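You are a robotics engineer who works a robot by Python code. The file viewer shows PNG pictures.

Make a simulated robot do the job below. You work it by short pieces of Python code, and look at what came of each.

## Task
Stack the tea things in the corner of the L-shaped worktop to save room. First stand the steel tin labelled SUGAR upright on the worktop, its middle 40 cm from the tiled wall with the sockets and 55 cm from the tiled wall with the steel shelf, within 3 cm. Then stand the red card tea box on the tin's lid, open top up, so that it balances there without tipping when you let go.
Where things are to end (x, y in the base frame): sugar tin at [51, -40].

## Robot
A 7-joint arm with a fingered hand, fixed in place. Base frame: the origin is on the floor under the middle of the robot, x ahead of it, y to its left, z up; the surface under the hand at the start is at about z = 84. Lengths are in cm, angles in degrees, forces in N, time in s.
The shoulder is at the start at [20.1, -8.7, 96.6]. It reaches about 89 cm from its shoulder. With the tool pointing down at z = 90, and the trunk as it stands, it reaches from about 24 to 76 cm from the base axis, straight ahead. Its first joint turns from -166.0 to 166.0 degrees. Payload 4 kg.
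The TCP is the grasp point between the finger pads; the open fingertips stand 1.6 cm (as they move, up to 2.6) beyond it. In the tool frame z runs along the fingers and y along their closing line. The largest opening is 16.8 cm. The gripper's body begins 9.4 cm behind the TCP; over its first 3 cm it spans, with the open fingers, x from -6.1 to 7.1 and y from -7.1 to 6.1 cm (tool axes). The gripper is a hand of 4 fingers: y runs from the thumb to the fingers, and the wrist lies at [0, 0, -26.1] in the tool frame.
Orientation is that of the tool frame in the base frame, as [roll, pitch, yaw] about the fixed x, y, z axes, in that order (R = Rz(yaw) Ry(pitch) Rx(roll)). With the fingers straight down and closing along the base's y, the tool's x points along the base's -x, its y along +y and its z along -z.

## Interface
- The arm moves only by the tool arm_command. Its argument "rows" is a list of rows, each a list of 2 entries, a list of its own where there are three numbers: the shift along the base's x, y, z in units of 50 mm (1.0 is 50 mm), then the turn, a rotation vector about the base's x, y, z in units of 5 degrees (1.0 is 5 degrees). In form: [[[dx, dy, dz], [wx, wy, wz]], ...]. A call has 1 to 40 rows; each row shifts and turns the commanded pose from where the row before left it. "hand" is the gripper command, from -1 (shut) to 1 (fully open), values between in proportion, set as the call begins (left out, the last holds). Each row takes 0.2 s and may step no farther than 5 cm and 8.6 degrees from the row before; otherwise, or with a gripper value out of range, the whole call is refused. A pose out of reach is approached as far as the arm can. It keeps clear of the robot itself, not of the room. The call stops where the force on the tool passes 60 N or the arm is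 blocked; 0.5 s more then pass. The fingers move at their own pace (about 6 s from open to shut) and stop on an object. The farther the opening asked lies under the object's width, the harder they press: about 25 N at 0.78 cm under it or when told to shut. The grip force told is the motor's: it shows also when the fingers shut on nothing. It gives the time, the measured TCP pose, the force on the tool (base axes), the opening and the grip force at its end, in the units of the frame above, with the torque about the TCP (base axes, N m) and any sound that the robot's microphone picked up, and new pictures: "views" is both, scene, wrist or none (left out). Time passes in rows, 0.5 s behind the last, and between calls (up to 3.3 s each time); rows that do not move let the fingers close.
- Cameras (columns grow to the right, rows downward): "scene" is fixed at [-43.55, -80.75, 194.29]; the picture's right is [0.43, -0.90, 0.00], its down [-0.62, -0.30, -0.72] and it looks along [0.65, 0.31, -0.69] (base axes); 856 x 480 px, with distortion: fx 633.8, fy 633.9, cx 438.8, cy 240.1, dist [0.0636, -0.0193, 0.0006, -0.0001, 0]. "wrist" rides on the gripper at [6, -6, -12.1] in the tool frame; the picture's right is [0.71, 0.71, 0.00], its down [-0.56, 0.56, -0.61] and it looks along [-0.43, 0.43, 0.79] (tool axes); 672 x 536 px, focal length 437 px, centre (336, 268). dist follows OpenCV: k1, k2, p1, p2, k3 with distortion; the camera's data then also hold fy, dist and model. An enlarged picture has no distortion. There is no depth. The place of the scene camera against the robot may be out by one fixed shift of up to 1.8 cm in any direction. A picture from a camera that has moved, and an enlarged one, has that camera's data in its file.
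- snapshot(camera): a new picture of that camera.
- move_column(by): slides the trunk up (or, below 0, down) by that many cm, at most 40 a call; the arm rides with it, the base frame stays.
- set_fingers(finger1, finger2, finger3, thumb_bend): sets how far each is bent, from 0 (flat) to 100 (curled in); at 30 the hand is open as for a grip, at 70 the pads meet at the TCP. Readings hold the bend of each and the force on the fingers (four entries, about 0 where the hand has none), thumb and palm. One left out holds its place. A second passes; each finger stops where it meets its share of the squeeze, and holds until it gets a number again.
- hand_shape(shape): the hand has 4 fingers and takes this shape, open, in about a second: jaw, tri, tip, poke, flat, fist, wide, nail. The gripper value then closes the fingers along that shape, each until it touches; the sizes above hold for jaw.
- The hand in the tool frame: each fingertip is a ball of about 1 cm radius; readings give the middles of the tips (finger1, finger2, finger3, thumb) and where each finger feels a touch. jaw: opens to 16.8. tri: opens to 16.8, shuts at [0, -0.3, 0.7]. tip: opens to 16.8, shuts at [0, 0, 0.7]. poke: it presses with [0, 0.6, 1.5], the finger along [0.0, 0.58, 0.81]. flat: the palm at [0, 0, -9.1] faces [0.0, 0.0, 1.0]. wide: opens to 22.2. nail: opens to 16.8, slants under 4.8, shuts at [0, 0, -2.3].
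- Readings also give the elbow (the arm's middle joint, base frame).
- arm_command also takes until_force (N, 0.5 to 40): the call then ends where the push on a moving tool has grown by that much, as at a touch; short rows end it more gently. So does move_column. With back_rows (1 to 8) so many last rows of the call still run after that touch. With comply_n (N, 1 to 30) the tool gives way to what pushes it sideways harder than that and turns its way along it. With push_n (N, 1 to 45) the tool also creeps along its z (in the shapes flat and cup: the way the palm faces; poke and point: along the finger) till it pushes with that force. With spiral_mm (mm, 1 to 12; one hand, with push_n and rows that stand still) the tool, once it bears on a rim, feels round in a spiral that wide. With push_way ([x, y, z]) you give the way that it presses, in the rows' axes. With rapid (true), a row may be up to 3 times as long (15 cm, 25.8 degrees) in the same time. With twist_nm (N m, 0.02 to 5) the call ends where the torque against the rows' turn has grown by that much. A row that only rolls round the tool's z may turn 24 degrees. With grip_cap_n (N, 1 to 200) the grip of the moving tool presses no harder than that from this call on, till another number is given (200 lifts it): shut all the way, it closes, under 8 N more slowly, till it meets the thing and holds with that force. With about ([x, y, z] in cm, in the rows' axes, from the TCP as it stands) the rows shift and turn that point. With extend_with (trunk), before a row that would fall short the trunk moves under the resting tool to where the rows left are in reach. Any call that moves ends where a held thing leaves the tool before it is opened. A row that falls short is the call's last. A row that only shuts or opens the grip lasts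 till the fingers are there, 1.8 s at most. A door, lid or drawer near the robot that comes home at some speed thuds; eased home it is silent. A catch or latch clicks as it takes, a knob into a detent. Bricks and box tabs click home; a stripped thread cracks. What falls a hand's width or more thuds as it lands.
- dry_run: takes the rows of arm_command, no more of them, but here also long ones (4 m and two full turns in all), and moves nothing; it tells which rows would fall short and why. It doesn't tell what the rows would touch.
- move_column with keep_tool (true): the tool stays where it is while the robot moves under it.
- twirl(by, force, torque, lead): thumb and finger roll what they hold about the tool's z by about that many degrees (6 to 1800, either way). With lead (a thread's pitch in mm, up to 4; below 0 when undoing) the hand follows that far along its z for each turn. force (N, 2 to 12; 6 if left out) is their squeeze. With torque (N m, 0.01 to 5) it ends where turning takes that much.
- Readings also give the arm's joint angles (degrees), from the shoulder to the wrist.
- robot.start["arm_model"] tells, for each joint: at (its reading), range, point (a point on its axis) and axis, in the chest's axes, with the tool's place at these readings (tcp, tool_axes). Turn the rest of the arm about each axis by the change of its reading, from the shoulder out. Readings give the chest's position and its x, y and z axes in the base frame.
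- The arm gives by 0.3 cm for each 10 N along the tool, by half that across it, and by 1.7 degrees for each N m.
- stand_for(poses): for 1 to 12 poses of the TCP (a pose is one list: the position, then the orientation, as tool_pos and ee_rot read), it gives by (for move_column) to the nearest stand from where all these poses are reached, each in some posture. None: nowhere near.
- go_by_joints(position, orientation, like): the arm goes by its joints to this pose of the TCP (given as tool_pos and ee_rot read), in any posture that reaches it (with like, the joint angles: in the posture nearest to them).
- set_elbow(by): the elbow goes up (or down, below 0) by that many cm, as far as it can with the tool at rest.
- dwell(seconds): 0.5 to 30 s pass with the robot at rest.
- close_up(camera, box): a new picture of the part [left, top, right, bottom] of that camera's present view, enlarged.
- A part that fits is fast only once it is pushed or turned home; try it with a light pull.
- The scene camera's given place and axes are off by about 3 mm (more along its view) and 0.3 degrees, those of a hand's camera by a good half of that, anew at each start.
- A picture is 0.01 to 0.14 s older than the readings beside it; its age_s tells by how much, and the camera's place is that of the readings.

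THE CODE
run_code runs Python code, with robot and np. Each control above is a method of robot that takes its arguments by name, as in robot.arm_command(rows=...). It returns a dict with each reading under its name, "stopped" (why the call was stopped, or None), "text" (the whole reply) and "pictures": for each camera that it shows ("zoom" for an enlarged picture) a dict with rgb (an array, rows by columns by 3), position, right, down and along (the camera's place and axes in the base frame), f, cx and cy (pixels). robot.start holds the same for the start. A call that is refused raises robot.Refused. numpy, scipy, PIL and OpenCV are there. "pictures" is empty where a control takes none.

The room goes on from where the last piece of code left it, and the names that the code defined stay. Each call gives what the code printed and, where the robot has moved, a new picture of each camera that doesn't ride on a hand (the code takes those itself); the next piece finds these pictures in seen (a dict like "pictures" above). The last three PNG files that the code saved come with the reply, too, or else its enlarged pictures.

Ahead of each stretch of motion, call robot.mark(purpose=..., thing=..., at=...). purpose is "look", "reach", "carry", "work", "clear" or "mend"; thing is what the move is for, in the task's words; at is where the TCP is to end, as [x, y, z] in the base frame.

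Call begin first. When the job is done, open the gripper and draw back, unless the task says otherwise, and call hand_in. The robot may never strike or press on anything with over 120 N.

Request:
begin()

```text
The code runs in /workdir/runs/start0.
t: 0.0
tool_pos: [36.86, 10.08, 108.4]
ee_rot: [179.9, 0.0, -180.0]
force: [-0.1, 1.1, 0.2]
moment: [-0.02, 0.0, 0.01]
grip_width: 16.8
finger_force: 0.2
shape: jaw
bend: [30.0, 30.0, 30.0, 30.0]
finger forces: [0.0, 0.0, 0.0, 0.0, 0.0, 0.0]
fingertips: [[9.23, 0.0, 0.6], [-0.03, 9.28, 0.7], [-9.35, 0.0, 0.7], [-0.05, -9.29, 0.71]]
joint angles: [31.6, -64.3, -8.1, 98.1, -65.1, 90.0, 7.8]
elbow: [20.16, -8.78, 130.88]
trunk travel left (down, up): [-52.9, 6.1]
chest position: [0.07, 0.03, 104.53]
chest axes: [[1.0, -0.0004, 0.0], [0.0004, 1.0, 0.0], [0.0, 0.0, 1.0]]
at 0 s; pictures: scene
```

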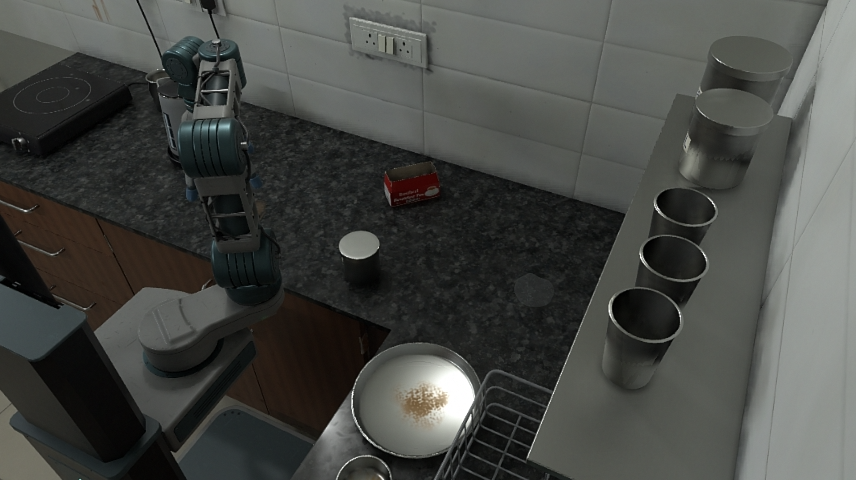

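```python
from PIL import Image
import cv2, json
print({k:(v if k not in ('pictures','text') else None) for k,v in robot.start.items()})
s=robot.snapshot(camera='scene'); S0=s['pictures']['scene']
print({k:v for k,v in S0.items() if k!='rgb'})
w=robot.snapshot(camera='wrist'); W0=w['pictures']['wrist']
print({k:v for k,v in W0.items() if k!='rgb'})
Image.fromarray(W0['rgb']).save('w0.png')
z=robot.close_up(camera='scene',box=[310,140,470,300]); Z0=z['pictures']['zoom']
print({k:v for k,v in Z0.items() if k!='rgb'}, Z0['rgb'].shape)
Image.fromarray(Z0['rgb']).save('z0.png')
Image.fromarray(S0['rgb']).resize((1712,960),Image.LANCZOS).save('s0.png')
```

```text
{'stopped': None, 'text': None, 't': 0.0, 'tool_pos': [36.86, 10.08, 108.4], 'ee_rot': [179.9, 0.0, -180.0], 'force': [-0.1, 1.1, 0.2], 'moment': [-0.02, 0.0, 0.01], 'grip_width': 16.8, 'finger_force': 0.2, 'shape': 'jaw', 'bend': [30.0, 30.0, 30.0, 30.0], 'finger forces': [0.0, 0.0, 0.0, 0.0, 0.0, 0.0], 'fingertips': [[9.23, 0.0, 0.6], [-0.03, 9.28, 0.7], [-9.35, 0.0, 0.7], [-0.05, -9.29, 0.71]], 'joint angles': [31.6, -64.3, -8.1, 98.1, -65.1, 90.0, 7.8], 'elbow': [20.16, -8.78, 130.88], 'trunk travel left (down, up)': [-52.9, 6.1], 'chest position': [0.07, 0.03, 104.53], 'chest axes': [[1.0, -0.0004, 0.0], [0.0004, 1.0, 0.0], [0.0, 0.0, 1.0]], 'pictures': None, 'arm_model': {'at': [31.57, -64.26, -8.05, 98.05, -65.08, 90.0, 7.79], 'range': [[-164.0, 164.0], [-135.0, 135.0], [-84.0, 118.0], [2.0, 147.0], [-84.0, 84.0], [-115.0, 115.0], [-172.0, 172.0]], 'point': [[6.0, 0.0, -15.97], [20.14, -8.69, -7.97], [20.14, -8.7, 0.01], [20.05, -8.76, 26.48], [37.85, 2.67, 30.07], [36.83, 10.09, 30.07], [36.83, 10.09, 23.07]], 'axis': [[0.0, 0.0, -1.0], [0.0, 0.0, -1.0], [-0.5401, 0.8416, 0.0], [-0.5401, 0.8416, 0.0], [0.0,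 0.0, -1.0], [-0.9908, -0.1352, 0.0], [0.0, 0.0001, -1.0]], 'slides': [False, False, False, False, False, False, False], 'tcp': [36.83, 10.09, 4.0], 'tool_axes': [[-1.0, 0.0004, 0.0], [0.0004, 1.0, 0.0001], [0.0, 0.0001, -1.0]]}}
{'position': array([-43.55, -80.75, 194.29]), 'right': array([ 0.4334, -0.9012,  0.    ]), 'down': array([-0.6234, -0.2998, -0.7221]), 'along': array([ 0.6508,  0.3129, -0.6918]), 'f': 633.8, 'cx': 438.8, 'cy': 240.1, 'fy': 633.9, 'dist': array([ 0.0636, -0.0193,  0.0006, -0.0001,  0.    ]), 'model': 'radial', 'age_s': 0.114}
{'position': array([ 30.94,   4.05, 120.61]), 'right': array([-7.068e-01,  7.074e-01,  3.000e-04]), 'down': array([0.5583, 0.5574, 0.6145]), 'along': array([ 0.4346,  0.4345, -0.7889]), 'f': 437.2, 'cx': 336.0, 'cy': 268.0, 'age_s': 0.13}
{'position': array([-43.55, -80.75, 194.29]), 'right': array([ 0.4334, -0.9012,  0.    ]), 'down': array([-0.6234, -0.2998, -0.7221]), 'along': array([ 0.6508,  0.3129, -0.6918]), 'f': 1900.4, 'cx': 573.7, 'cy': 299.7, 'age_s': 0.114} (479, 856, 3)
at 0 s; pictures: w0.png, z0.png, s0.png
```

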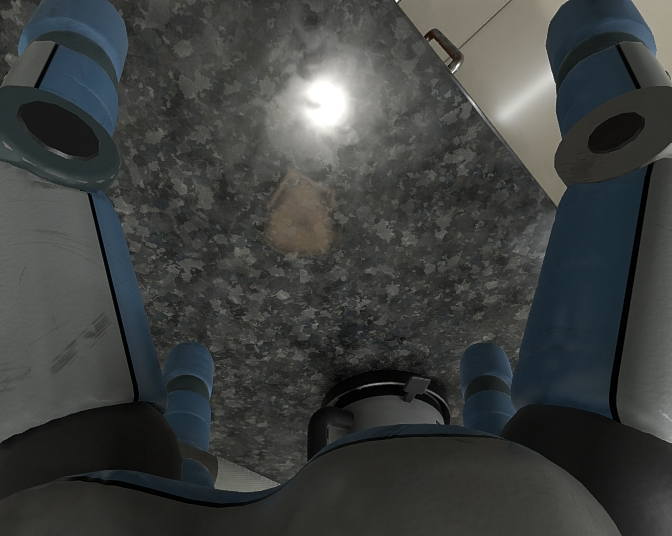

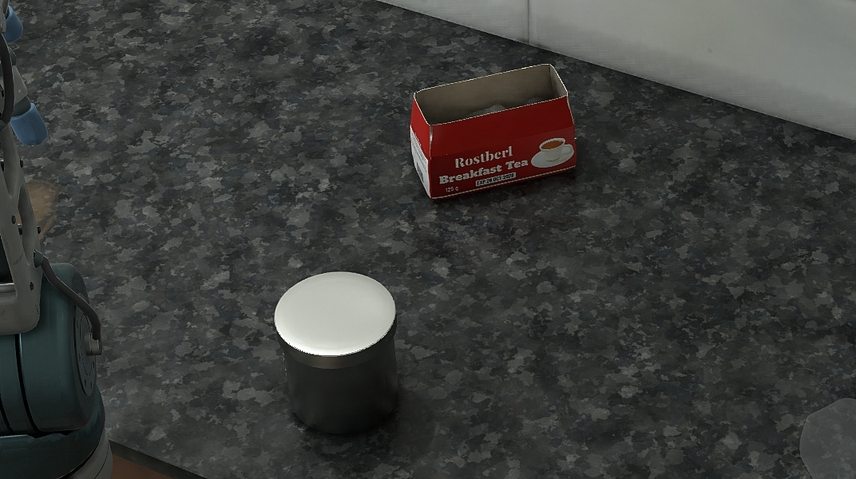

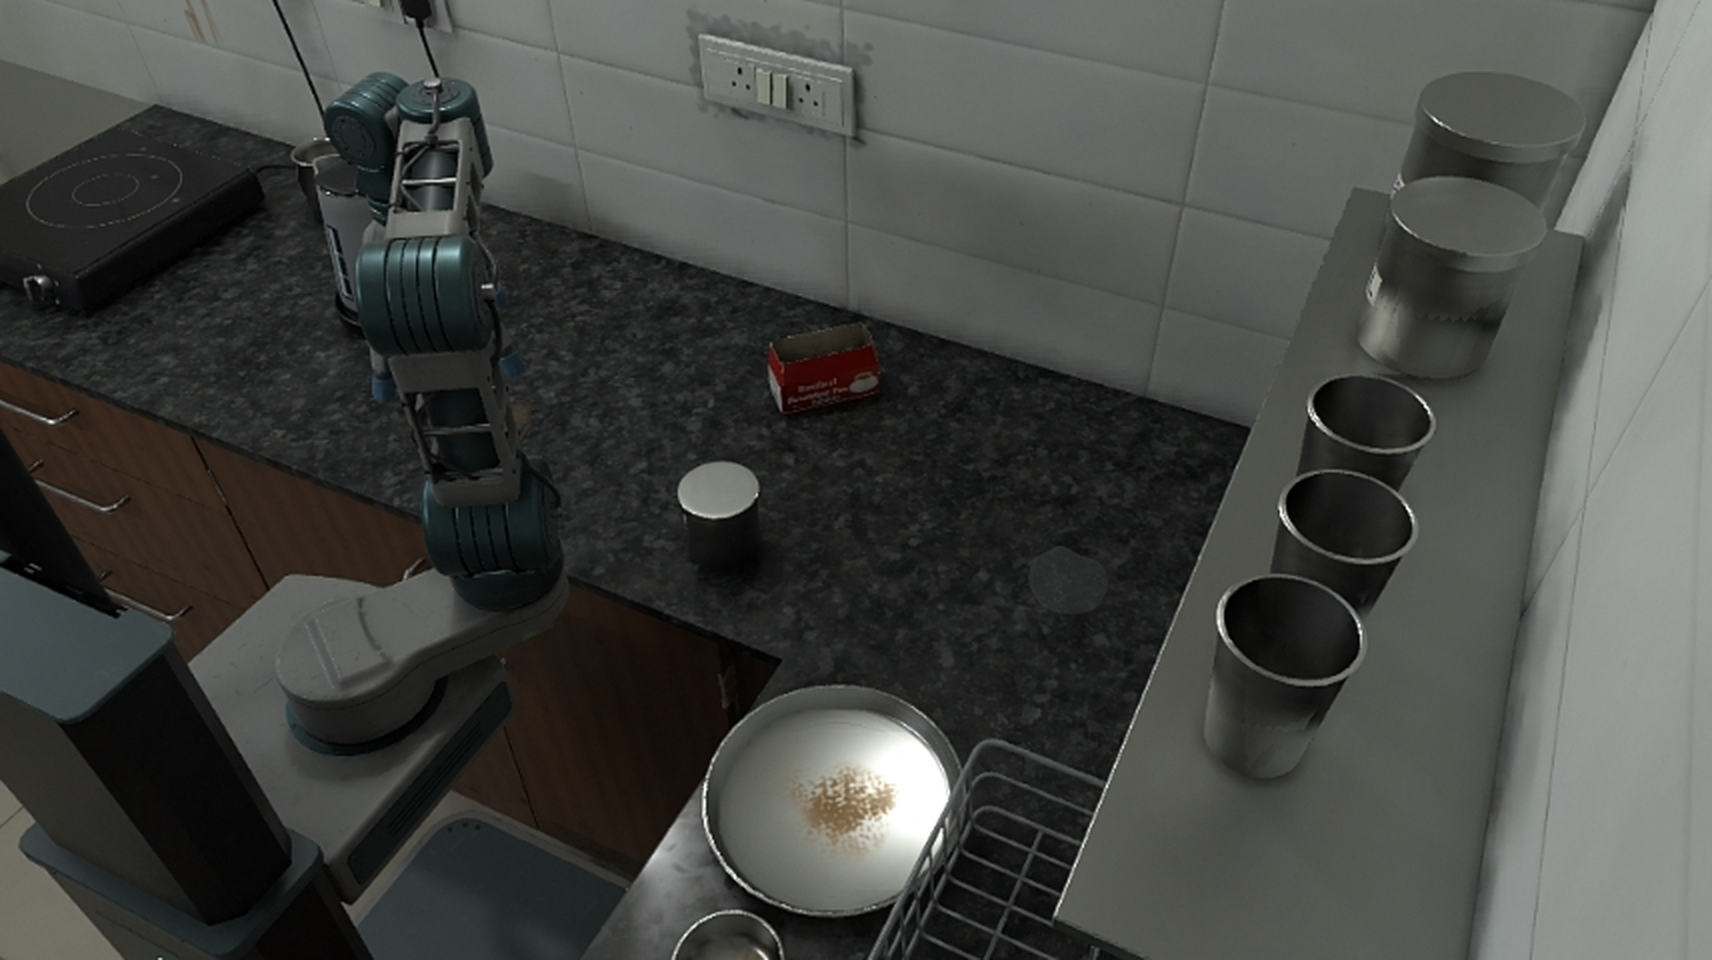

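```python
def zoom(cam,box,name):
    z=robot.close_up(camera=cam,box=box)['pictures']['zoom']
    Image.fromarray(z['rgb']).save(name); return z
ZT=zoom('scene',[290,218,432,298],'zt.png')
ZB=zoom('scene',[341,145,483,225],'zb.png')
ZS=zoom('scene',[640,30,820,200],'zs.png')
for z in (ZT,ZB): print({k:v for k,v in z.items() if k!='rgb'},z['rgb'].shape)
```

```text
{'position': array([-43.55, -80.75, 194.29]), 'right': array([ 0.4334, -0.9012,  0.    ]), 'down': array([-0.6234, -0.2998, -0.7221]), 'along': array([ 0.6508,  0.3129, -0.6918]), 'f': 3800.9, 'cx': 892.9, 'cy': 132.3, 'age_s': 0.114} (479, 856, 3)
{'position': array([-43.55, -80.75, 194.29]), 'right': array([ 0.4334, -0.9012,  0.    ]), 'down': array([-0.6234, -0.2998, -0.7221]), 'along': array([ 0.6508,  0.3129, -0.6918]), 'f': 3804.7, 'cx': 588.2, 'cy': 569.7, 'age_s': 0.114} (479, 856, 3)
at 0 s; pictures: zt.png, zb.png, zs.png
```

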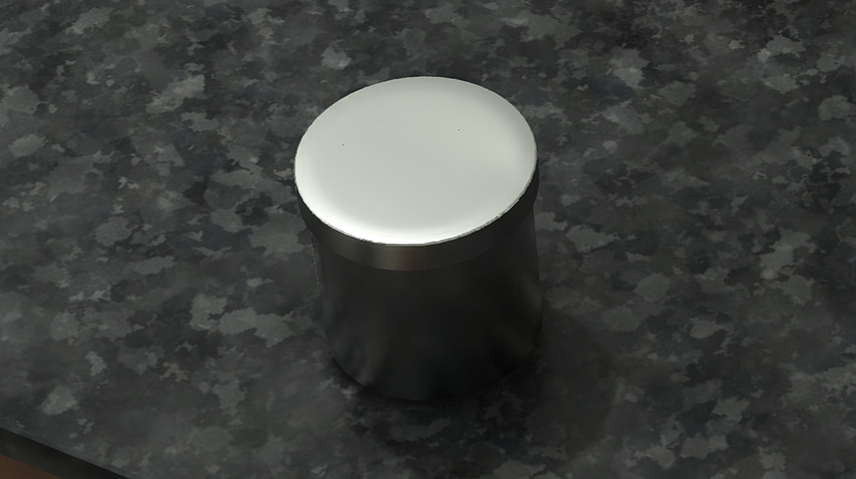

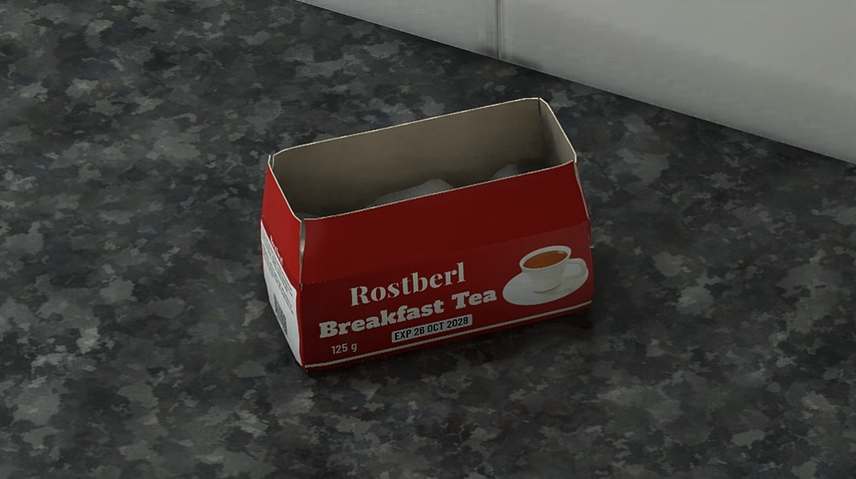

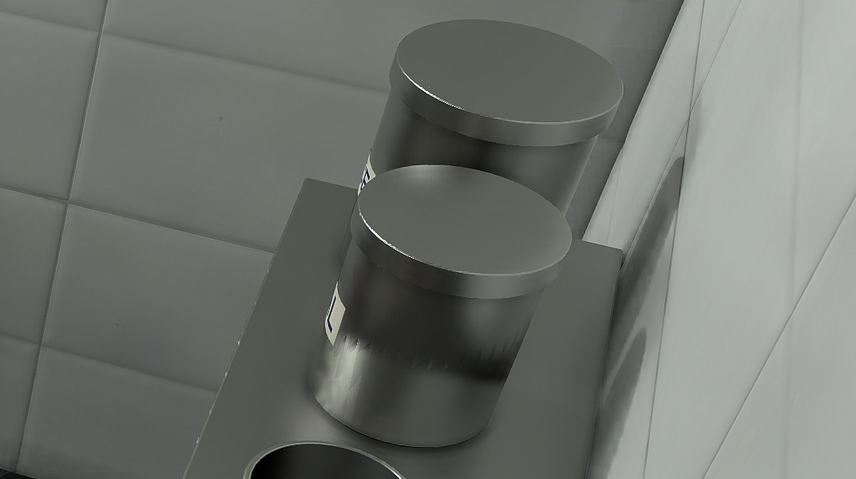

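```python
from scipy.optimize import least_squares
from scipy.spatial.transform import Rotation as Rot
def ray(c,u,v):
    if 'dist' in c and c.get('dist') is not None:
        K=np.array([[c['f'],0,c['cx']],[0,c.get('fy',c['f']),c['cy']],[0,0,1]])
        x,y=cv2.undistortPoints(np.array([[[u,v]]],float),K,np.array(c['dist']))[0,0]
    else: x,y=(u-c['cx'])/c['f'],(v-c['cy'])/c['f']
    d=np.array(c['right'])*x+np.array(c['down'])*y+np.array(c['along']); return d/np.linalg.norm(d)
def onz(c,u,v,z):
    d=ray(c,u,v); p=np.array(c['position']); return p+d*(z-p[2])/d[2]
def proj(c,P):
    P=np.atleast_2d(P)-np.array(c['position'])
    X=np.c_[P@c['right'],P@c['down'],P@c['along']]
    x,y=X[:,0]/X[:,2],X[:,1]/X[:,2]
    if c.get('dist') is not None:
        k1,k2,p1,p2,k3=c['dist']; r2=x*x+y*y; k=1+k1*r2+k2*r2**2+k3*r2**3
        x,y=x*k+2*p1*x*y+p2*(r2+2*x*x), y*k+p1*(r2+2*y*y)+2*p2*x*y
    return np.c_[c['f']*x+c['cx'],c.get('fy',c['f'])*y+c['cy']]
np.set_printoptions(precision=2,suppress=True)
g=cv2.cvtColor(ZT['rgb'],cv2.COLOR_RGB2GRAY)
m=(g>140).astype(np.uint8); cs,_=cv2.findContours(m,cv2.RETR_EXTERNAL,cv2.CHAIN_APPROX_NONE); ct=max(cs,key=cv2.contourArea)[:,0,:]
def fitc(P):
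    A=np.c_[2*P[:,0],2*P[:,1],np.ones(len(P))]; b=(P[:,:2]**2).sum(1); s=np.linalg.lstsq(A,b,rcond=None)[0]
    r=np.sqrt(s[2]+s[0]**2+s[1]**2); return s[:2],r,np.std(np.linalg.norm(P[:,:2]-s[:2],axis=1))
for z in (91,92,93,94,95):
    print(z,fitc(np.array([onz(ZT,u,v,z) for u,v in ct])))
bot=np.array([onz(ZT,u,v,84) for u,v in [(331,352),(345,374),(375,393),(415,401),(460,396),(500,380),(530,351)]]);print(bot,fitc(bot))
print('box bottom',[onz(ZB,*p,84) for p in [(304,373),(591,308),(267,297)]])
for z in (91,92,93): print('box top',z,[onz(ZB,*p,z) for p in [(303,221),(577,160),(541,98),(270,154)]])
print('wall',[onz(ZB,*p,84) for p in [(300,2),(500,59),(850,163)]],[onz(S0,*p,84) for p in [(243,102),(624,214)]])
print('edge',[onz(S0,*p,84) for p in [(0,178),(200,256),(391,329),(300,465)]])
print('target',proj(S0,[51,-40,84]), 'stain', onz(S0,534,290,84), 'plate', onz(S0,415,400,86))
print('brown stain',onz(W0,300,220,84))
im=np.clip((ZT['rgb']/255.)**0.5*255,0,255).astype(np.uint8); Image.fromarray(im).resize((1712,958),Image.LANCZOS).save('zt2.png')
```

```text
91 (array([ 44.2 , -17.86]), np.float64(4.6734496608291405), np.float64(0.025566792101421397))
92 (array([ 43.35, -18.47]), np.float64(4.628203754537889), np.float64(0.025319267732155884))
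93 (array([ 42.5 , -19.08]), np.float64(4.582957848246719), np.float64(0.02507174336289023))
94 (array([ 41.65, -19.69]), np.float64(4.5377119419553935), np.float64(0.024824218993625))
95 (array([ 40.8, -20.3]), np.float64(4.492466035663699), np.float64(0.024576694624359758))
[[ 39.25 -16.28  84.  ]
 [ 38.48 -17.4   84.  ]
 [ 38.12 -18.99  84.  ]
 [ 38.44 -20.62  84.  ]
 [ 39.43 -22.07  84.  ]
 [ 40.84 -23.05  84.  ]
 [ 42.71 -23.35  84.  ]] (array([ 42.41, -19.09]), np.float64(4.2572686538473254), np.float64(0.024143778148402434))
box bottom [array([ 66.1 , -14.06,  84.  ]), array([ 75.65, -23.58,  84.  ]), array([ 69.99, -10.02,  84.  ])]
box top 91 [array([ 67.97, -13.4 ,  91.  ]), array([ 77.  , -22.24,  91.  ]), array([ 80.39, -18.8 ,  91.  ]), array([71.5, -9.8, 91. ])]
box top 92 [array([ 66.89, -14.05,  92.  ]), array([ 75.83, -22.81,  92.  ]), array([ 79.19, -19.4 ,  92.  ]), array([ 70.38, -10.48,  92.  ])]
box top 93 [array([ 65.81, -14.7 ,  93.  ]), array([ 74.67, -23.37,  93.  ]), array([ 77.99, -20.  ,  93.  ]), array([ 69.27, -11.17,  93.  ])]
wall [array([90.71, -0.33, 84.  ]), array([ 90.76, -11.4 ,  84.  ]), array([ 90.54, -29.98,  84.  ])] [array([90.83, 53.84, 84.  ]), array([ 90.09, -70.22,  84.  ])]
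edge [array([30.48, 87.54, 84.  ]), array([30.03, 19.03, 84.  ]), array([ 30.3 , -33.63,  84.  ]), array([ -4.09, -33.73,  84.  ])]
target [[456.71 275.82]] stain [ 54.7  -58.02  84.  ] plate [ 15.74 -47.1   86.  ]
brown stain [49.39 17.52 84.  ]
at 0 s; pictures: zt2.png
```

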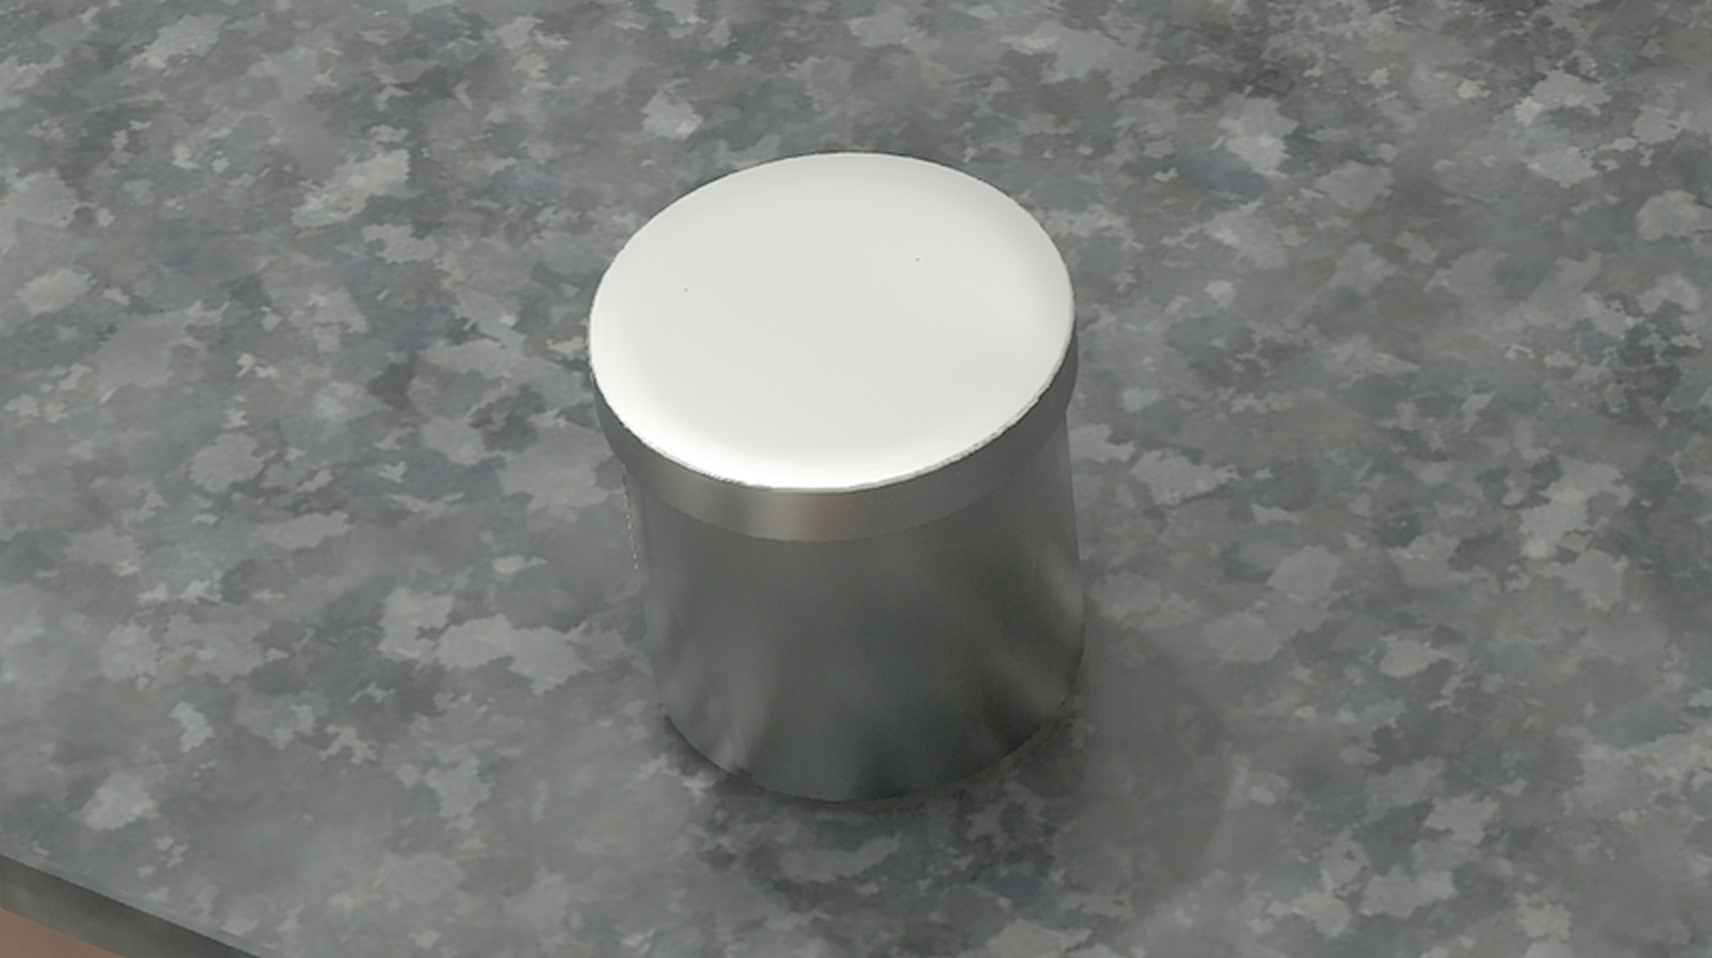

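```python
from scipy.interpolate import CubicSpline, PchipInterpolator
R0=Rot.from_matrix(np.diag([-1.,1,-1]))
def Ryaw(a): return Rot.from_euler('z',a,degrees=True)*R0
def eul(R): return R.as_euler('xyz',degrees=True).round(2).tolist()
last=robot.start
def cur():
    return np.array(last['tool_pos'],float),Rot.from_euler('xyz',last['ee_rot'],degrees=True)
def bez(P,t):
    P=[np.array(p,float)[None,:].repeat(len(t),0) for p in P]
    while len(P)>1: P=[a*(1-t[:,None])+b*t[:,None] for a,b in zip(P[:-1],P[1:])]
    return P[0]
def mkrows(ctrl,R1=None,step=3.0,rstep=7.5,p0=None,Ra=None,n=None,rwin=(0,1),ret=False):
    p,R=cur()
    if p0 is not None: p=np.array(p0,float)
    if Ra is not None: R=Ra
    if R1 is None: R1=R
    C=bez([p]+list(ctrl),np.linspace(0,1,600)); s=np.r_[0,np.cumsum(np.linalg.norm(np.diff(C,axis=0),axis=1))]
    rv=(R1*R.inv()).as_rotvec(degrees=True)
    N=n or 2
    while True:
        k=np.arange(N)+0.5; w=np.minimum(1,np.minimum(k,N-k)/2.0); f=np.r_[0,np.cumsum(w)]/w.sum()
        P=np.c_[[np.interp(f*s[-1],s,C[:,i]) for i in range(3)]].T
        fr=np.clip((f-rwin[0])/(rwin[1]-rwin[0]),0,1)
        d=np.diff(P,axis=0); dr=np.diff(fr)[:,None]*rv
        if n or (np.linalg.norm(d,axis=1).max()<=step and np.linalg.norm(dr,axis=1).max()<=rstep): break
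        N+=1
    rows=[[(a/5).tolist(),(b/5).tolist()] for a,b in zip(d,dr)]
    return (rows,P) if ret else rows
def show(r):
    print({k:v for k,v in r.items() if k not in('pictures','text','chest axes')})
def cmd(rows,**kw):
    global last
    last=robot.arm_command(rows=rows,**kw); show(last); return last
Z=[[0,0,0],[0,0,0]]
def longrows(poses):
    p,R=cur(); out=[]
    for q,Rq in poses:
        out.append([((np.array(q)-p)/5).tolist(),((Rq*R.inv()).as_rotvec(degrees=True)/5).tolist()]); p,R=np.array(q,float),Rq
    return out
for yb in (-45,-135):
    r=robot.dry_run(rows=longrows([([40,-6,106],Ryaw(-80)),([42.4,-19.1,99],Ryaw(-80)),([42.4,-19.1,89],Ryaw(-80)),([51,-40,89],Ryaw(-80)),([51,-40,101],Ryaw(-80)),([72.8,-16.8,101],Ryaw(yb)),([72.8,-16.8,88],Ryaw(yb)),([72.8,-16.8,100],Ryaw(yb)),([51,-40,98],Ryaw(yb))]))
    print(yb,r['text'])
    print(robot.stand_for(poses=[[72.8,-16.8,101]+eul(Ryaw(yb)),[72.8,-16.8,88]+eul(Ryaw(yb))])['text'])
```

```text
-45 would fall short: row 6, 8 (row 6: the arm can't take that pose from this posture; short by 3.8 cm and 4.0 degrees; another posture of the arm reaches the last pose; with extend_with the robot looks for a place from which the rows are in reach)
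fingertips at the last pose, as now bent (base frame): [[44.4, -33.4, 97.4], [57.6, -33.4, 97.4], [57.5, -46.6, 97.4], [44.4, -46.6, 97.4]]
by: None
-135 would fall short: row 6, 8 (row 6: the arm can't take that pose from this posture; short by 3.7 cm and 6.0 degrees; another posture of the arm reaches the last pose; with extend_with the robot looks for a place from which the rows are in reach)
fingertips at the last pose, as now bent (base frame): [[57.6, -33.4, 97.4], [57.5, -46.6, 97.4], [44.4, -46.6, 97.4], [44.4, -33.4, 97.4]]
by: None
at 0 s; pictures: scene
```

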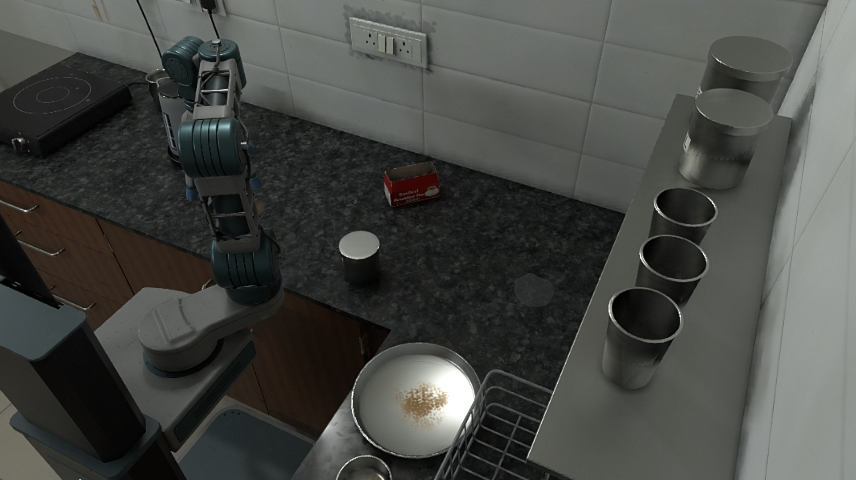

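```python
def Rlean(yaw,lean,az=-14):
    # fingers lean outward along azimuth az
    ax=np.array([np.sin(np.radians(az)),-np.cos(np.radians(az)),0])
    return Rot.from_rotvec(ax*lean,degrees=True)*Ryaw(yaw)
print(Rlean(-45,10).as_matrix())
pre=[([42.4,-19.1,99],Ryaw(-80)),([51,-40,98],Ryaw(-80)),([65,-22,98],Ryaw(-45))]
for lean in (0,5,10,15):
  for z in (87,90,93,96,99):
    r=robot.dry_run(rows=longrows(pre+[([72.8,-16.8,z],Rlean(-45,lean))]))
    sf=robot.stand_for(poses=[[72.8,-16.8,z]+eul(Rlean(-45,lean))])['text']
    print(lean,z,r['text'].split('\n')[0][:230],'|',sf)
```

```text
[[-0.69  0.7   0.17]
 [ 0.7   0.71 -0.04]
 [-0.15  0.09 -0.98]]
0 87 every row is in reach | by: 0.0
0 90 every row is in reach | by: 0.0
0 93 every row is in reach | by: 0.0
0 96 every row is in reach | by: 0.0
0 99 would fall short: row 4 (row 4: the arm can't take that pose from this posture; short by 1.3 cm and 0.0 degrees; the last pose is in reach with the trunk moved by 5.0 cm; with extend_with the robot looks for a place from which the | by: None
5 87 every row is in reach | by: 0.0
5 90 every row is in reach | by: 0.0
5 93 every row is in reach | by: 0.0
5 96 every row is in reach | by: 0.0
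5 99 every row is in reach | by: 0.0
10 87 every row is in reach | by: 0.0
10 90 every row is in reach | by: 0.0
10 93 every row is in reach | by: 0.0
10 96 every row is in reach | by: 0.0
10 99 every row is in reach | by: 0.0
15 87 every row is in reach | by: 0.0
15 90 every row is in reach | by: 0.0
15 93 every row is in reach | by: 0.0
15 96 every row is in reach | by: 0.0
15 99 every row is in reach | by: 0.0
at 0 s; pictures: scene
```

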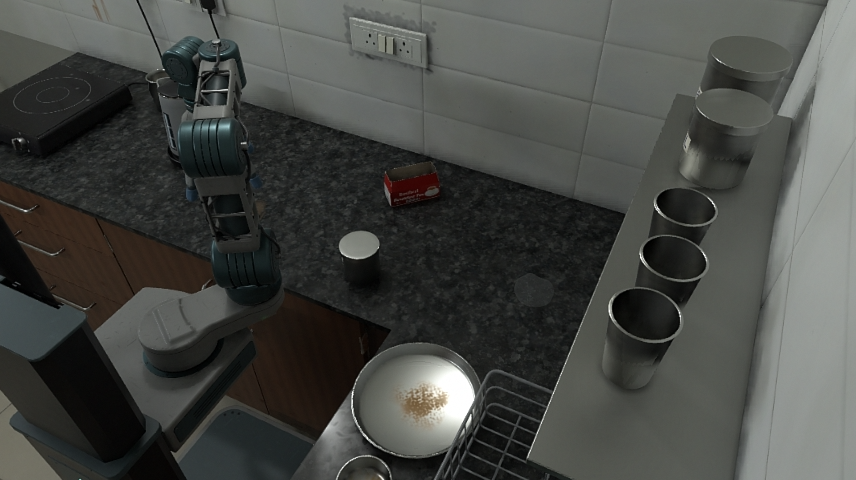

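```python
robot.mark(purpose='reach',thing='steel tin labelled SUGAR',at=[42.4,-19.1,89.3])
rows=mkrows([[39.9,-6,104]],Ryaw(-80),rstep=8.4); print(len(rows))
r=cmd(rows,views='wrist')
W1=robot.snapshot(camera='wrist')['pictures']['wrist']; Image.fromarray(W1['rgb']).save('w1.png')
uv=proj(W1,[42.4,-19.1,89])[0]; print(uv)
WZ1=zoom('wrist',[int(uv[0]-125),int(uv[1]-100),int(uv[0]+125),int(uv[1]+100)],'wz1.png')
```

```text
12
{'stopped': None, 't': 3.0, 'tool_pos': [39.84, -6.0, 104.19], 'ee_rot': [-179.9, 0.1, 99.9], 'force': [-0.2, 1.0, 0.1], 'moment': [0.0, 0.0, -0.01], 'grip_width': 16.8, 'finger_force': 0.0, 'shape': 'jaw', 'bend': [30.0, 30.0, 30.0, 30.0], 'finger forces': [0.1, 0.0, 0.0, 0.1, 0.0, 0.0], 'fingertips': [[9.23, 0.0, 0.6], [-0.03, 9.28, 0.7], [-9.35, 0.0, 0.7], [-0.05, -9.29, 0.71]], 'joint angles': [7.8, 3.4, -32.3, 126.2, 1.8, 86.2, -22.9], 'elbow': [11.89, -0.02, 128.41], "joints allow a turn about the tool's z of": [220.0, -170.0], 'trunk travel left (down, up)': [-52.9, 6.1], 'chest position': [0.07, 0.04, 104.55]}
[213.42 234.6 ]
at 3 s; pictures: scene, w1.png, wz1.png
```

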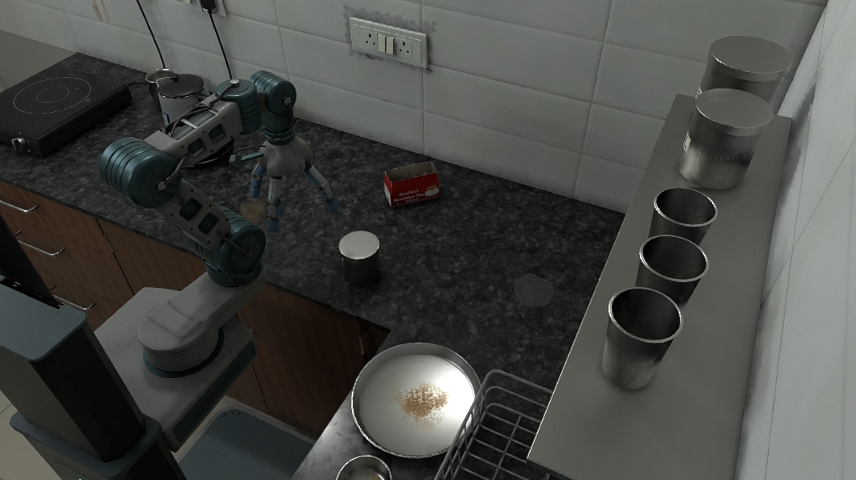

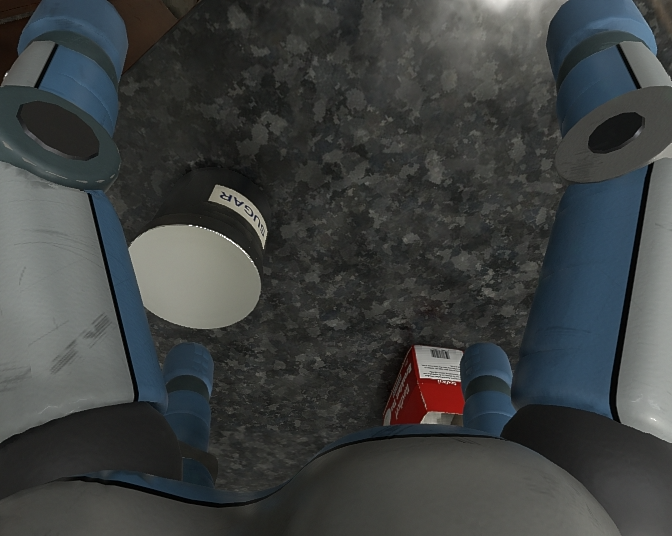

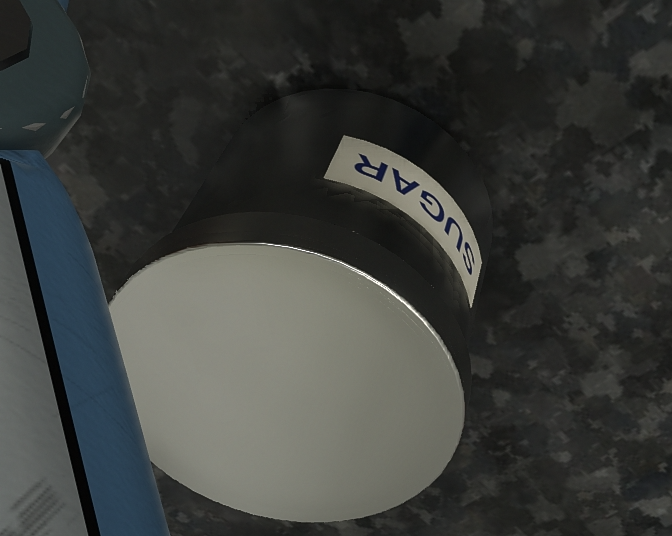

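```python
g=cv2.cvtColor(WZ1['rgb'],cv2.COLOR_RGB2GRAY)
m=(cv2.GaussianBlur(g,(3,3),0)>80).astype(np.uint8); m[:,:170]=0
m=cv2.morphologyEx(m,cv2.MORPH_OPEN,np.ones((7,7),np.uint8))
cs,_=cv2.findContours(m,cv2.RETR_EXTERNAL,cv2.CHAIN_APPROX_NONE); cw=max(cs,key=cv2.contourArea)[:,0,:]; cw=cw[cw[:,0]>176]
for z in (92,92.5,93,93.5,94):
    print(z,fitc(np.array([onz(WZ1,u,v,z) for u,v in cw])))
for z in (83.5,84,84.5):
    print('bot',z,fitc(np.array([onz(WZ1,u,v,z) for u,v in [(250,117),(285,96),(335,89),(385,98),(430,119),(465,150),(490,195)]])))
WZB=zoom('wrist',[365,330,490,430],'wzb.png')
ZH=zoom('scene',[210,120,380,240],'zh.png')
# stereo of the worktop pattern between the two wrist pictures
def ortho(c,z,x0,x1,y0,y1,res=0.05):
    X,Y=np.meshgrid(np.arange(x0,x1,res),np.arange(y0,y1,res))
    uv=proj(c,np.c_[X.ravel(),Y.ravel(),np.full(X.size,z)]).astype(np.float32)
    return cv2.remap(c['rgb'],uv[:,0].reshape(X.shape),uv[:,1].reshape(X.shape),cv2.INTER_LINEAR)
ZG=robot.close_up(camera='scene',box=[320,190,462,270])['pictures']['zoom']
def shift(c1,c2,z,box):
    a=cv2.cvtColor(ortho(c1,z,*box),cv2.COLOR_RGB2GRAY).astype(np.float32); b=cv2.cvtColor(ortho(c2,z,box[0]-3,box[1]+3,box[2]-3,box[3]+3),cv2.COLOR_RGB2GRAY).astype(np.float32)
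    hp=lambda x: cv2.GaussianBlur(x,(0,0),2)-cv2.GaussianBlur(x,(0,0),20)
    res=cv2.matchTemplate(hp(b),hp(a),cv2.TM_CCOEFF_NORMED); _,mx,_,loc=cv2.minMaxLoc(res); return np.array(loc)*0.05-3,round(mx,2)
for z in (83.5,84,84.5): print(z,'scene - wrist',shift(W1,ZG,z,(52,60,-14,-6)),shift(W1,ZG,z,(53,61,-28,-20)))
```

```text
92 (array([ 43.42, -21.24]), np.float64(4.872629494740473), np.float64(0.018575810394289804))
92.5 (array([ 43.2 , -20.82]), np.float64(4.772739591198924), np.float64(0.018195002473127796))
93 (array([ 42.99, -20.41]), np.float64(4.6728496876580845), np.float64(0.017814194551965336))
93.5 (array([ 42.77, -20.  ]), np.float64(4.572959784117088), np.float64(0.01743338663080313))
94 (array([ 42.55, -19.58]), np.float64(4.473069880575485), np.float64(0.017052578709641043))
bot 83.5 (array([ 43.22, -20.73]), np.float64(4.489611767342737), np.float64(0.01371844628928469))
bot 84 (array([ 43.07, -20.43]), np.float64(4.4213598402014505), np.float64(0.013509895874427112))
bot 84.5 (array([ 42.91, -20.13]), np.float64(4.353107913060789), np.float64(0.0133013454595695))
83.5 scene - wrist (array([-0.35,  1.4 ]), 0.3) (array([-0.45,  1.55]), 0.64)
84 scene - wrist (array([-0.45,  0.95]), 0.31) (array([-0.55,  0.95]), 0.75)
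84.5 scene - wrist (array([-0.55,  0.5 ]), 0.34) (array([-0.65,  0.35]), 0.95)
at 3 s; pictures: wzb.png, zh.png
```

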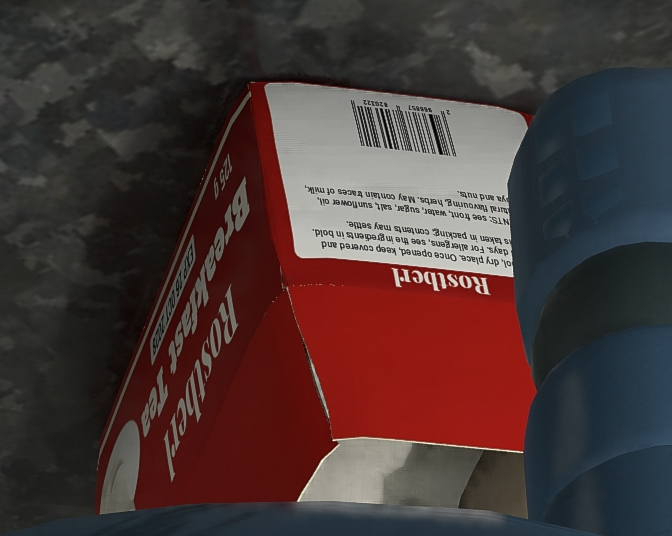

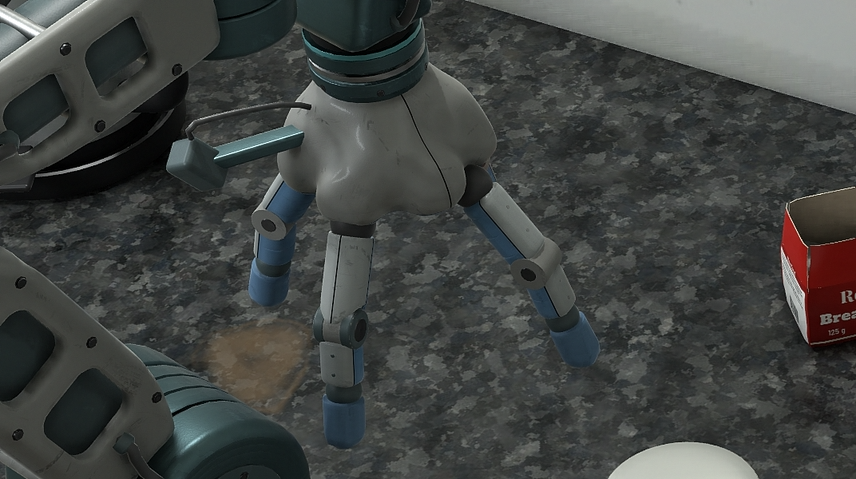

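```python
for z in (84,84.25,84.5,84.75,85,85.5): print(z,shift(W1,ZG,z,(53,61,-28,-20)),shift(W1,ZT,z,(49,55,-20,-12)),'w0w1',shift(W1,W0,z,(44,50,-2,3)))
```

```text
84 (array([-0.55,  0.95]), 0.75) (array([-3. , -0.1]), 0.21) w0w1 (array([0.05, 0.45]), 0.91)
84.25 (array([-0.6 ,  0.65]), 0.84) (array([-3. , -0.4]), 0.23) w0w1 (array([0.1, 0.5]), 0.92)
84.5 (array([-0.65,  0.35]), 0.95) (array([-3.  , -0.65]), 0.24) w0w1 (array([0.1 , 0.55]), 0.92)
84.75 (array([-0.7,  0. ]), 0.96) (array([-3.  , -0.95]), 0.24) w0w1 (array([0.05, 0.55]), 0.92)
85 (array([-0.75, -0.3 ]), 0.95) (array([-3.  , -1.25]), 0.22) w0w1 (array([0.05, 0.6 ]), 0.92)
85.5 (array([-0.8 , -0.95]), 0.91) (array([1.2, 3. ]), 0.19) w0w1 (array([0.05, 0.65]), 0.92)
at 3 s; pictures: none, as the robot has not moved
```

```python
def pathrows(segs,R1=None,step=3.0,rstep=7.5,rwin=(0,1),ramp=(2.0,3.0),p0=None,Ra=None):
    p,R=cur()
    if p0 is not None: p=np.array(p0,float)
    if Ra is not None: R=Ra
    if R1 is None: R1=R
    Cs=[]; q=p
    for sg in segs:
        Cs.append(bez([q]+list(sg),np.linspace(0,1,300))); q=np.array(sg[-1],float)
    C=np.vstack(Cs); s=np.r_[0,np.cumsum(np.linalg.norm(np.diff(C,axis=0),axis=1))]
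    rv=(R1*R.inv()).as_rotvec(degrees=True); N=1
    while True:
        k=np.arange(N)+0.5; w=np.minimum(1,np.minimum(k/ramp[0],(N-k)/ramp[1])); f=np.r_[0,np.cumsum(w)]/w.sum()
        P=np.array([np.interp(f*s[-1],s,C[:,i]) for i in range(3)]).T
        fr=np.clip((f-rwin[0])/(rwin[1]-rwin[0]),0,1)
        d=np.diff(P,axis=0); dr=np.diff(fr)[:,None]*rv
        if np.linalg.norm(d,axis=1).max()<=step and np.linalg.norm(dr,axis=1).max()<=rstep: break
        N+=1
    return [[(a/5).tolist(),(b/5).tolist()] for a,b in zip(d,dr)],P
T=np.array([42.9,-20.1])
rows,P=pathrows([[[*T,102],[*T,96]],[[*T,89.8]]],Ryaw(-80),p0=[39.9,-6,104],Ra=Ryaw(-80)); print(P)
print(robot.dry_run(rows=rows)['text'])
robot.mark(purpose='reach',thing='steel tin labelled SUGAR',at=[42.9,-20.1,89.8])
r=cmd(rows,hand=0.6,views='wrist'); W2=r['pictures']['wrist']; Image.fromarray(W2['rgb']).save('w2.png')
Z2=zoom('scene',[270,190,450,300],'z2.png')
```

```text
[[ 39.9   -6.   104.  ]
 [ 40.05  -6.68 103.9 ]
 [ 40.48  -8.72 103.55]
 [ 41.05 -11.42 102.95]
 [ 41.61 -14.06 102.14]
 [ 42.15 -16.58 101.  ]
 [ 42.62 -18.77  99.31]
 [ 42.88 -20.03  96.84]
 [ 42.9  -20.1   94.03]
 [ 42.9  -20.1   91.68]
 [ 42.9  -20.1   90.27]
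 [ 42.9  -20.1   89.8 ]]
every row is in reach
fingertips at the last pose, as now bent (base frame): [[41.3, -10.9, 89.2], [52.0, -18.5, 89.2], [44.5, -29.3, 89.2], [33.7, -21.7, 89.2]]
{'stopped': None, 't': 5.7, 'tool_pos': [42.91, -20.02, 89.97], 'ee_rot': [-179.9, 0.1, 100.0], 'force': [-0.5, 0.2, -0.2], 'moment': [-0.01, 0.01, -0.03], 'grip_width': 13.44, 'finger_force': 0.1, 'shape': 'jaw', 'bend': [38.0, 38.0, 38.0, 38.0], 'finger forces': [0.0, 0.0, 0.0, 0.1, 0.0, 0.0], 'fingertips': [[7.51, -0.02, 0.68], [0.05, 7.59, 0.65], [-7.58, -0.01, 0.69], [0.01, -7.64, 0.73]], 'joint angles': [25.7, 4.5, -6.1, 134.4, 0.2, 51.7, -40.4], 'elbow': [21.82, -7.76, 130.83], "joints allow a turn about the tool's z of": [230.0, -150.0], 'trunk travel left (down, up)': [-52.9, 6.1], 'chest position': [0.08, 0.03, 104.55]}
at 6 s; pictures: scene, w2.png, z2.png
```

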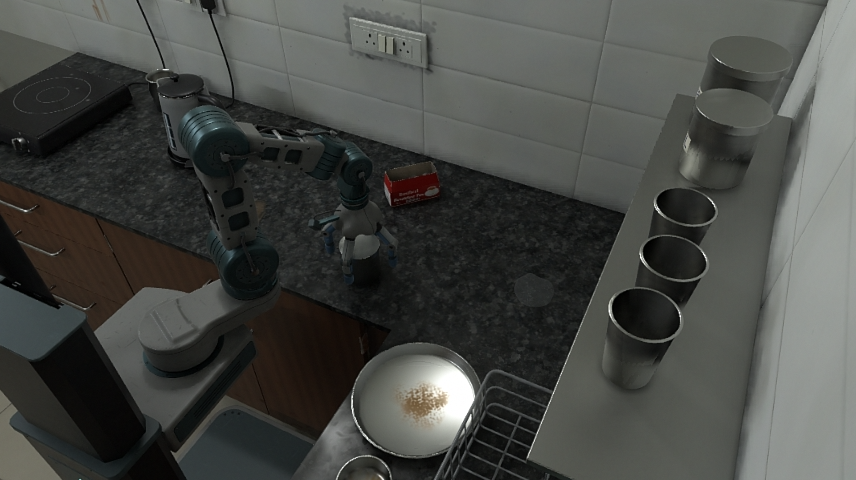

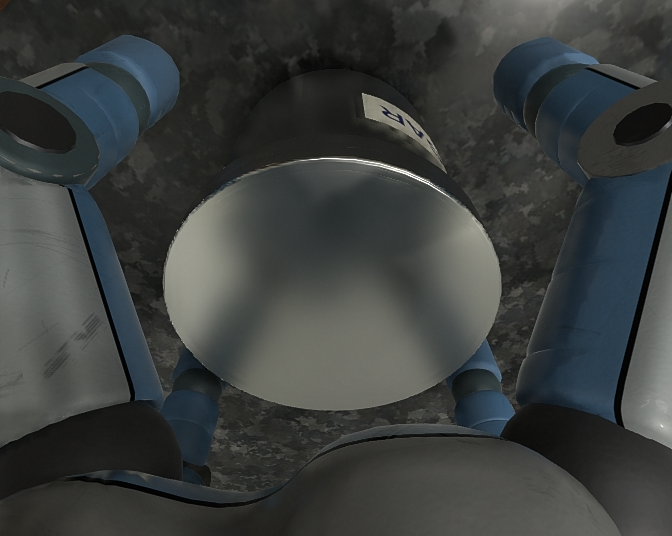

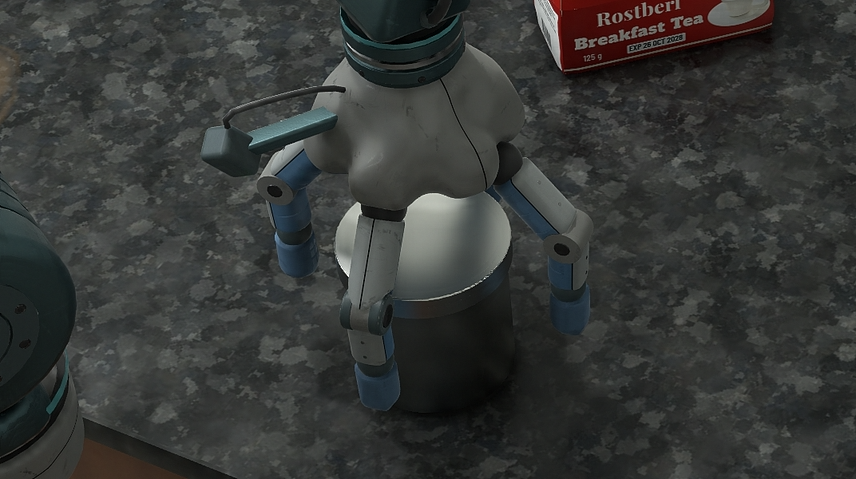

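```python
pts=[(164,288),(180,232),(230,184),(330,158),(430,180),(485,232),(501,288),(480,343),(420,393),(330,410),(240,391),(185,343)]
for z in (93,93.3,93.6,94): print(z,fitc(np.array([onz(W2,u,v,z) for u,v in pts])))
robot.mark(purpose='reach',thing='steel tin labelled SUGAR',at=[42.9,-20.1,89.8])
r=cmd([Z],hand=-1,grip_cap_n=20,views='wrist'); W3=r['pictures']['wrist']; Image.fromarray(W3['rgb']).save('w3.png')
```

```text
93 (array([ 43.34, -20.41]), np.float64(4.830627073909313), np.float64(0.039452163918737834))
93.3 (array([ 43.11, -20.24]), np.float64(4.675301444523382), np.float64(0.03818360559337724))
93.6 (array([ 42.88, -20.07]), np.float64(4.519975815137271), np.float64(0.036915047268015255))
94 (array([ 42.57, -19.84]), np.float64(4.312874975955759), np.float64(0.03522363616753283))
{'stopped': None, 't': 8.4, 'tool_pos': [42.87, -20.01, 89.93], 'ee_rot': [-179.9, 0.1, 100.0], 'force': [0.2, 0.2, 0.2], 'mean force': [-0.14, 0.03, -0.21], 'moment': [0.01, -0.04, -0.01], 'grip_width': 8.01, 'finger_force': 19.8, 'shape': 'jaw', 'bend': [51.0, 52.0, 52.0, 50.0], 'finger forces': [18.1, 17.5, 17.7, 0.0, 18.7, 0.0], 'fingertips': [[4.95, 0.08, 0.69], [-0.01, 4.82, 0.54], [-4.81, 0.01, 0.56], [0.04, -4.9, 0.57]], 'touch': [[4.29, -0.07, 0.64], [-0.08, 4.13, 0.52], [-4.08, 0.11, 0.65], [0.07, -4.32, 0.58]], 'joint angles': [25.7, 4.6, -6.1, 134.5, 0.1, 51.6, -40.4], 'elbow': [21.82, -7.58, 130.86], "joints allow a turn about the tool's z of": [230.0, -150.0], 'trunk travel left (down, up)': [-52.9, 6.1], 'chest position': [0.08, 0.03, 104.55]}
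at 8 s; pictures: scene, w3.png
```

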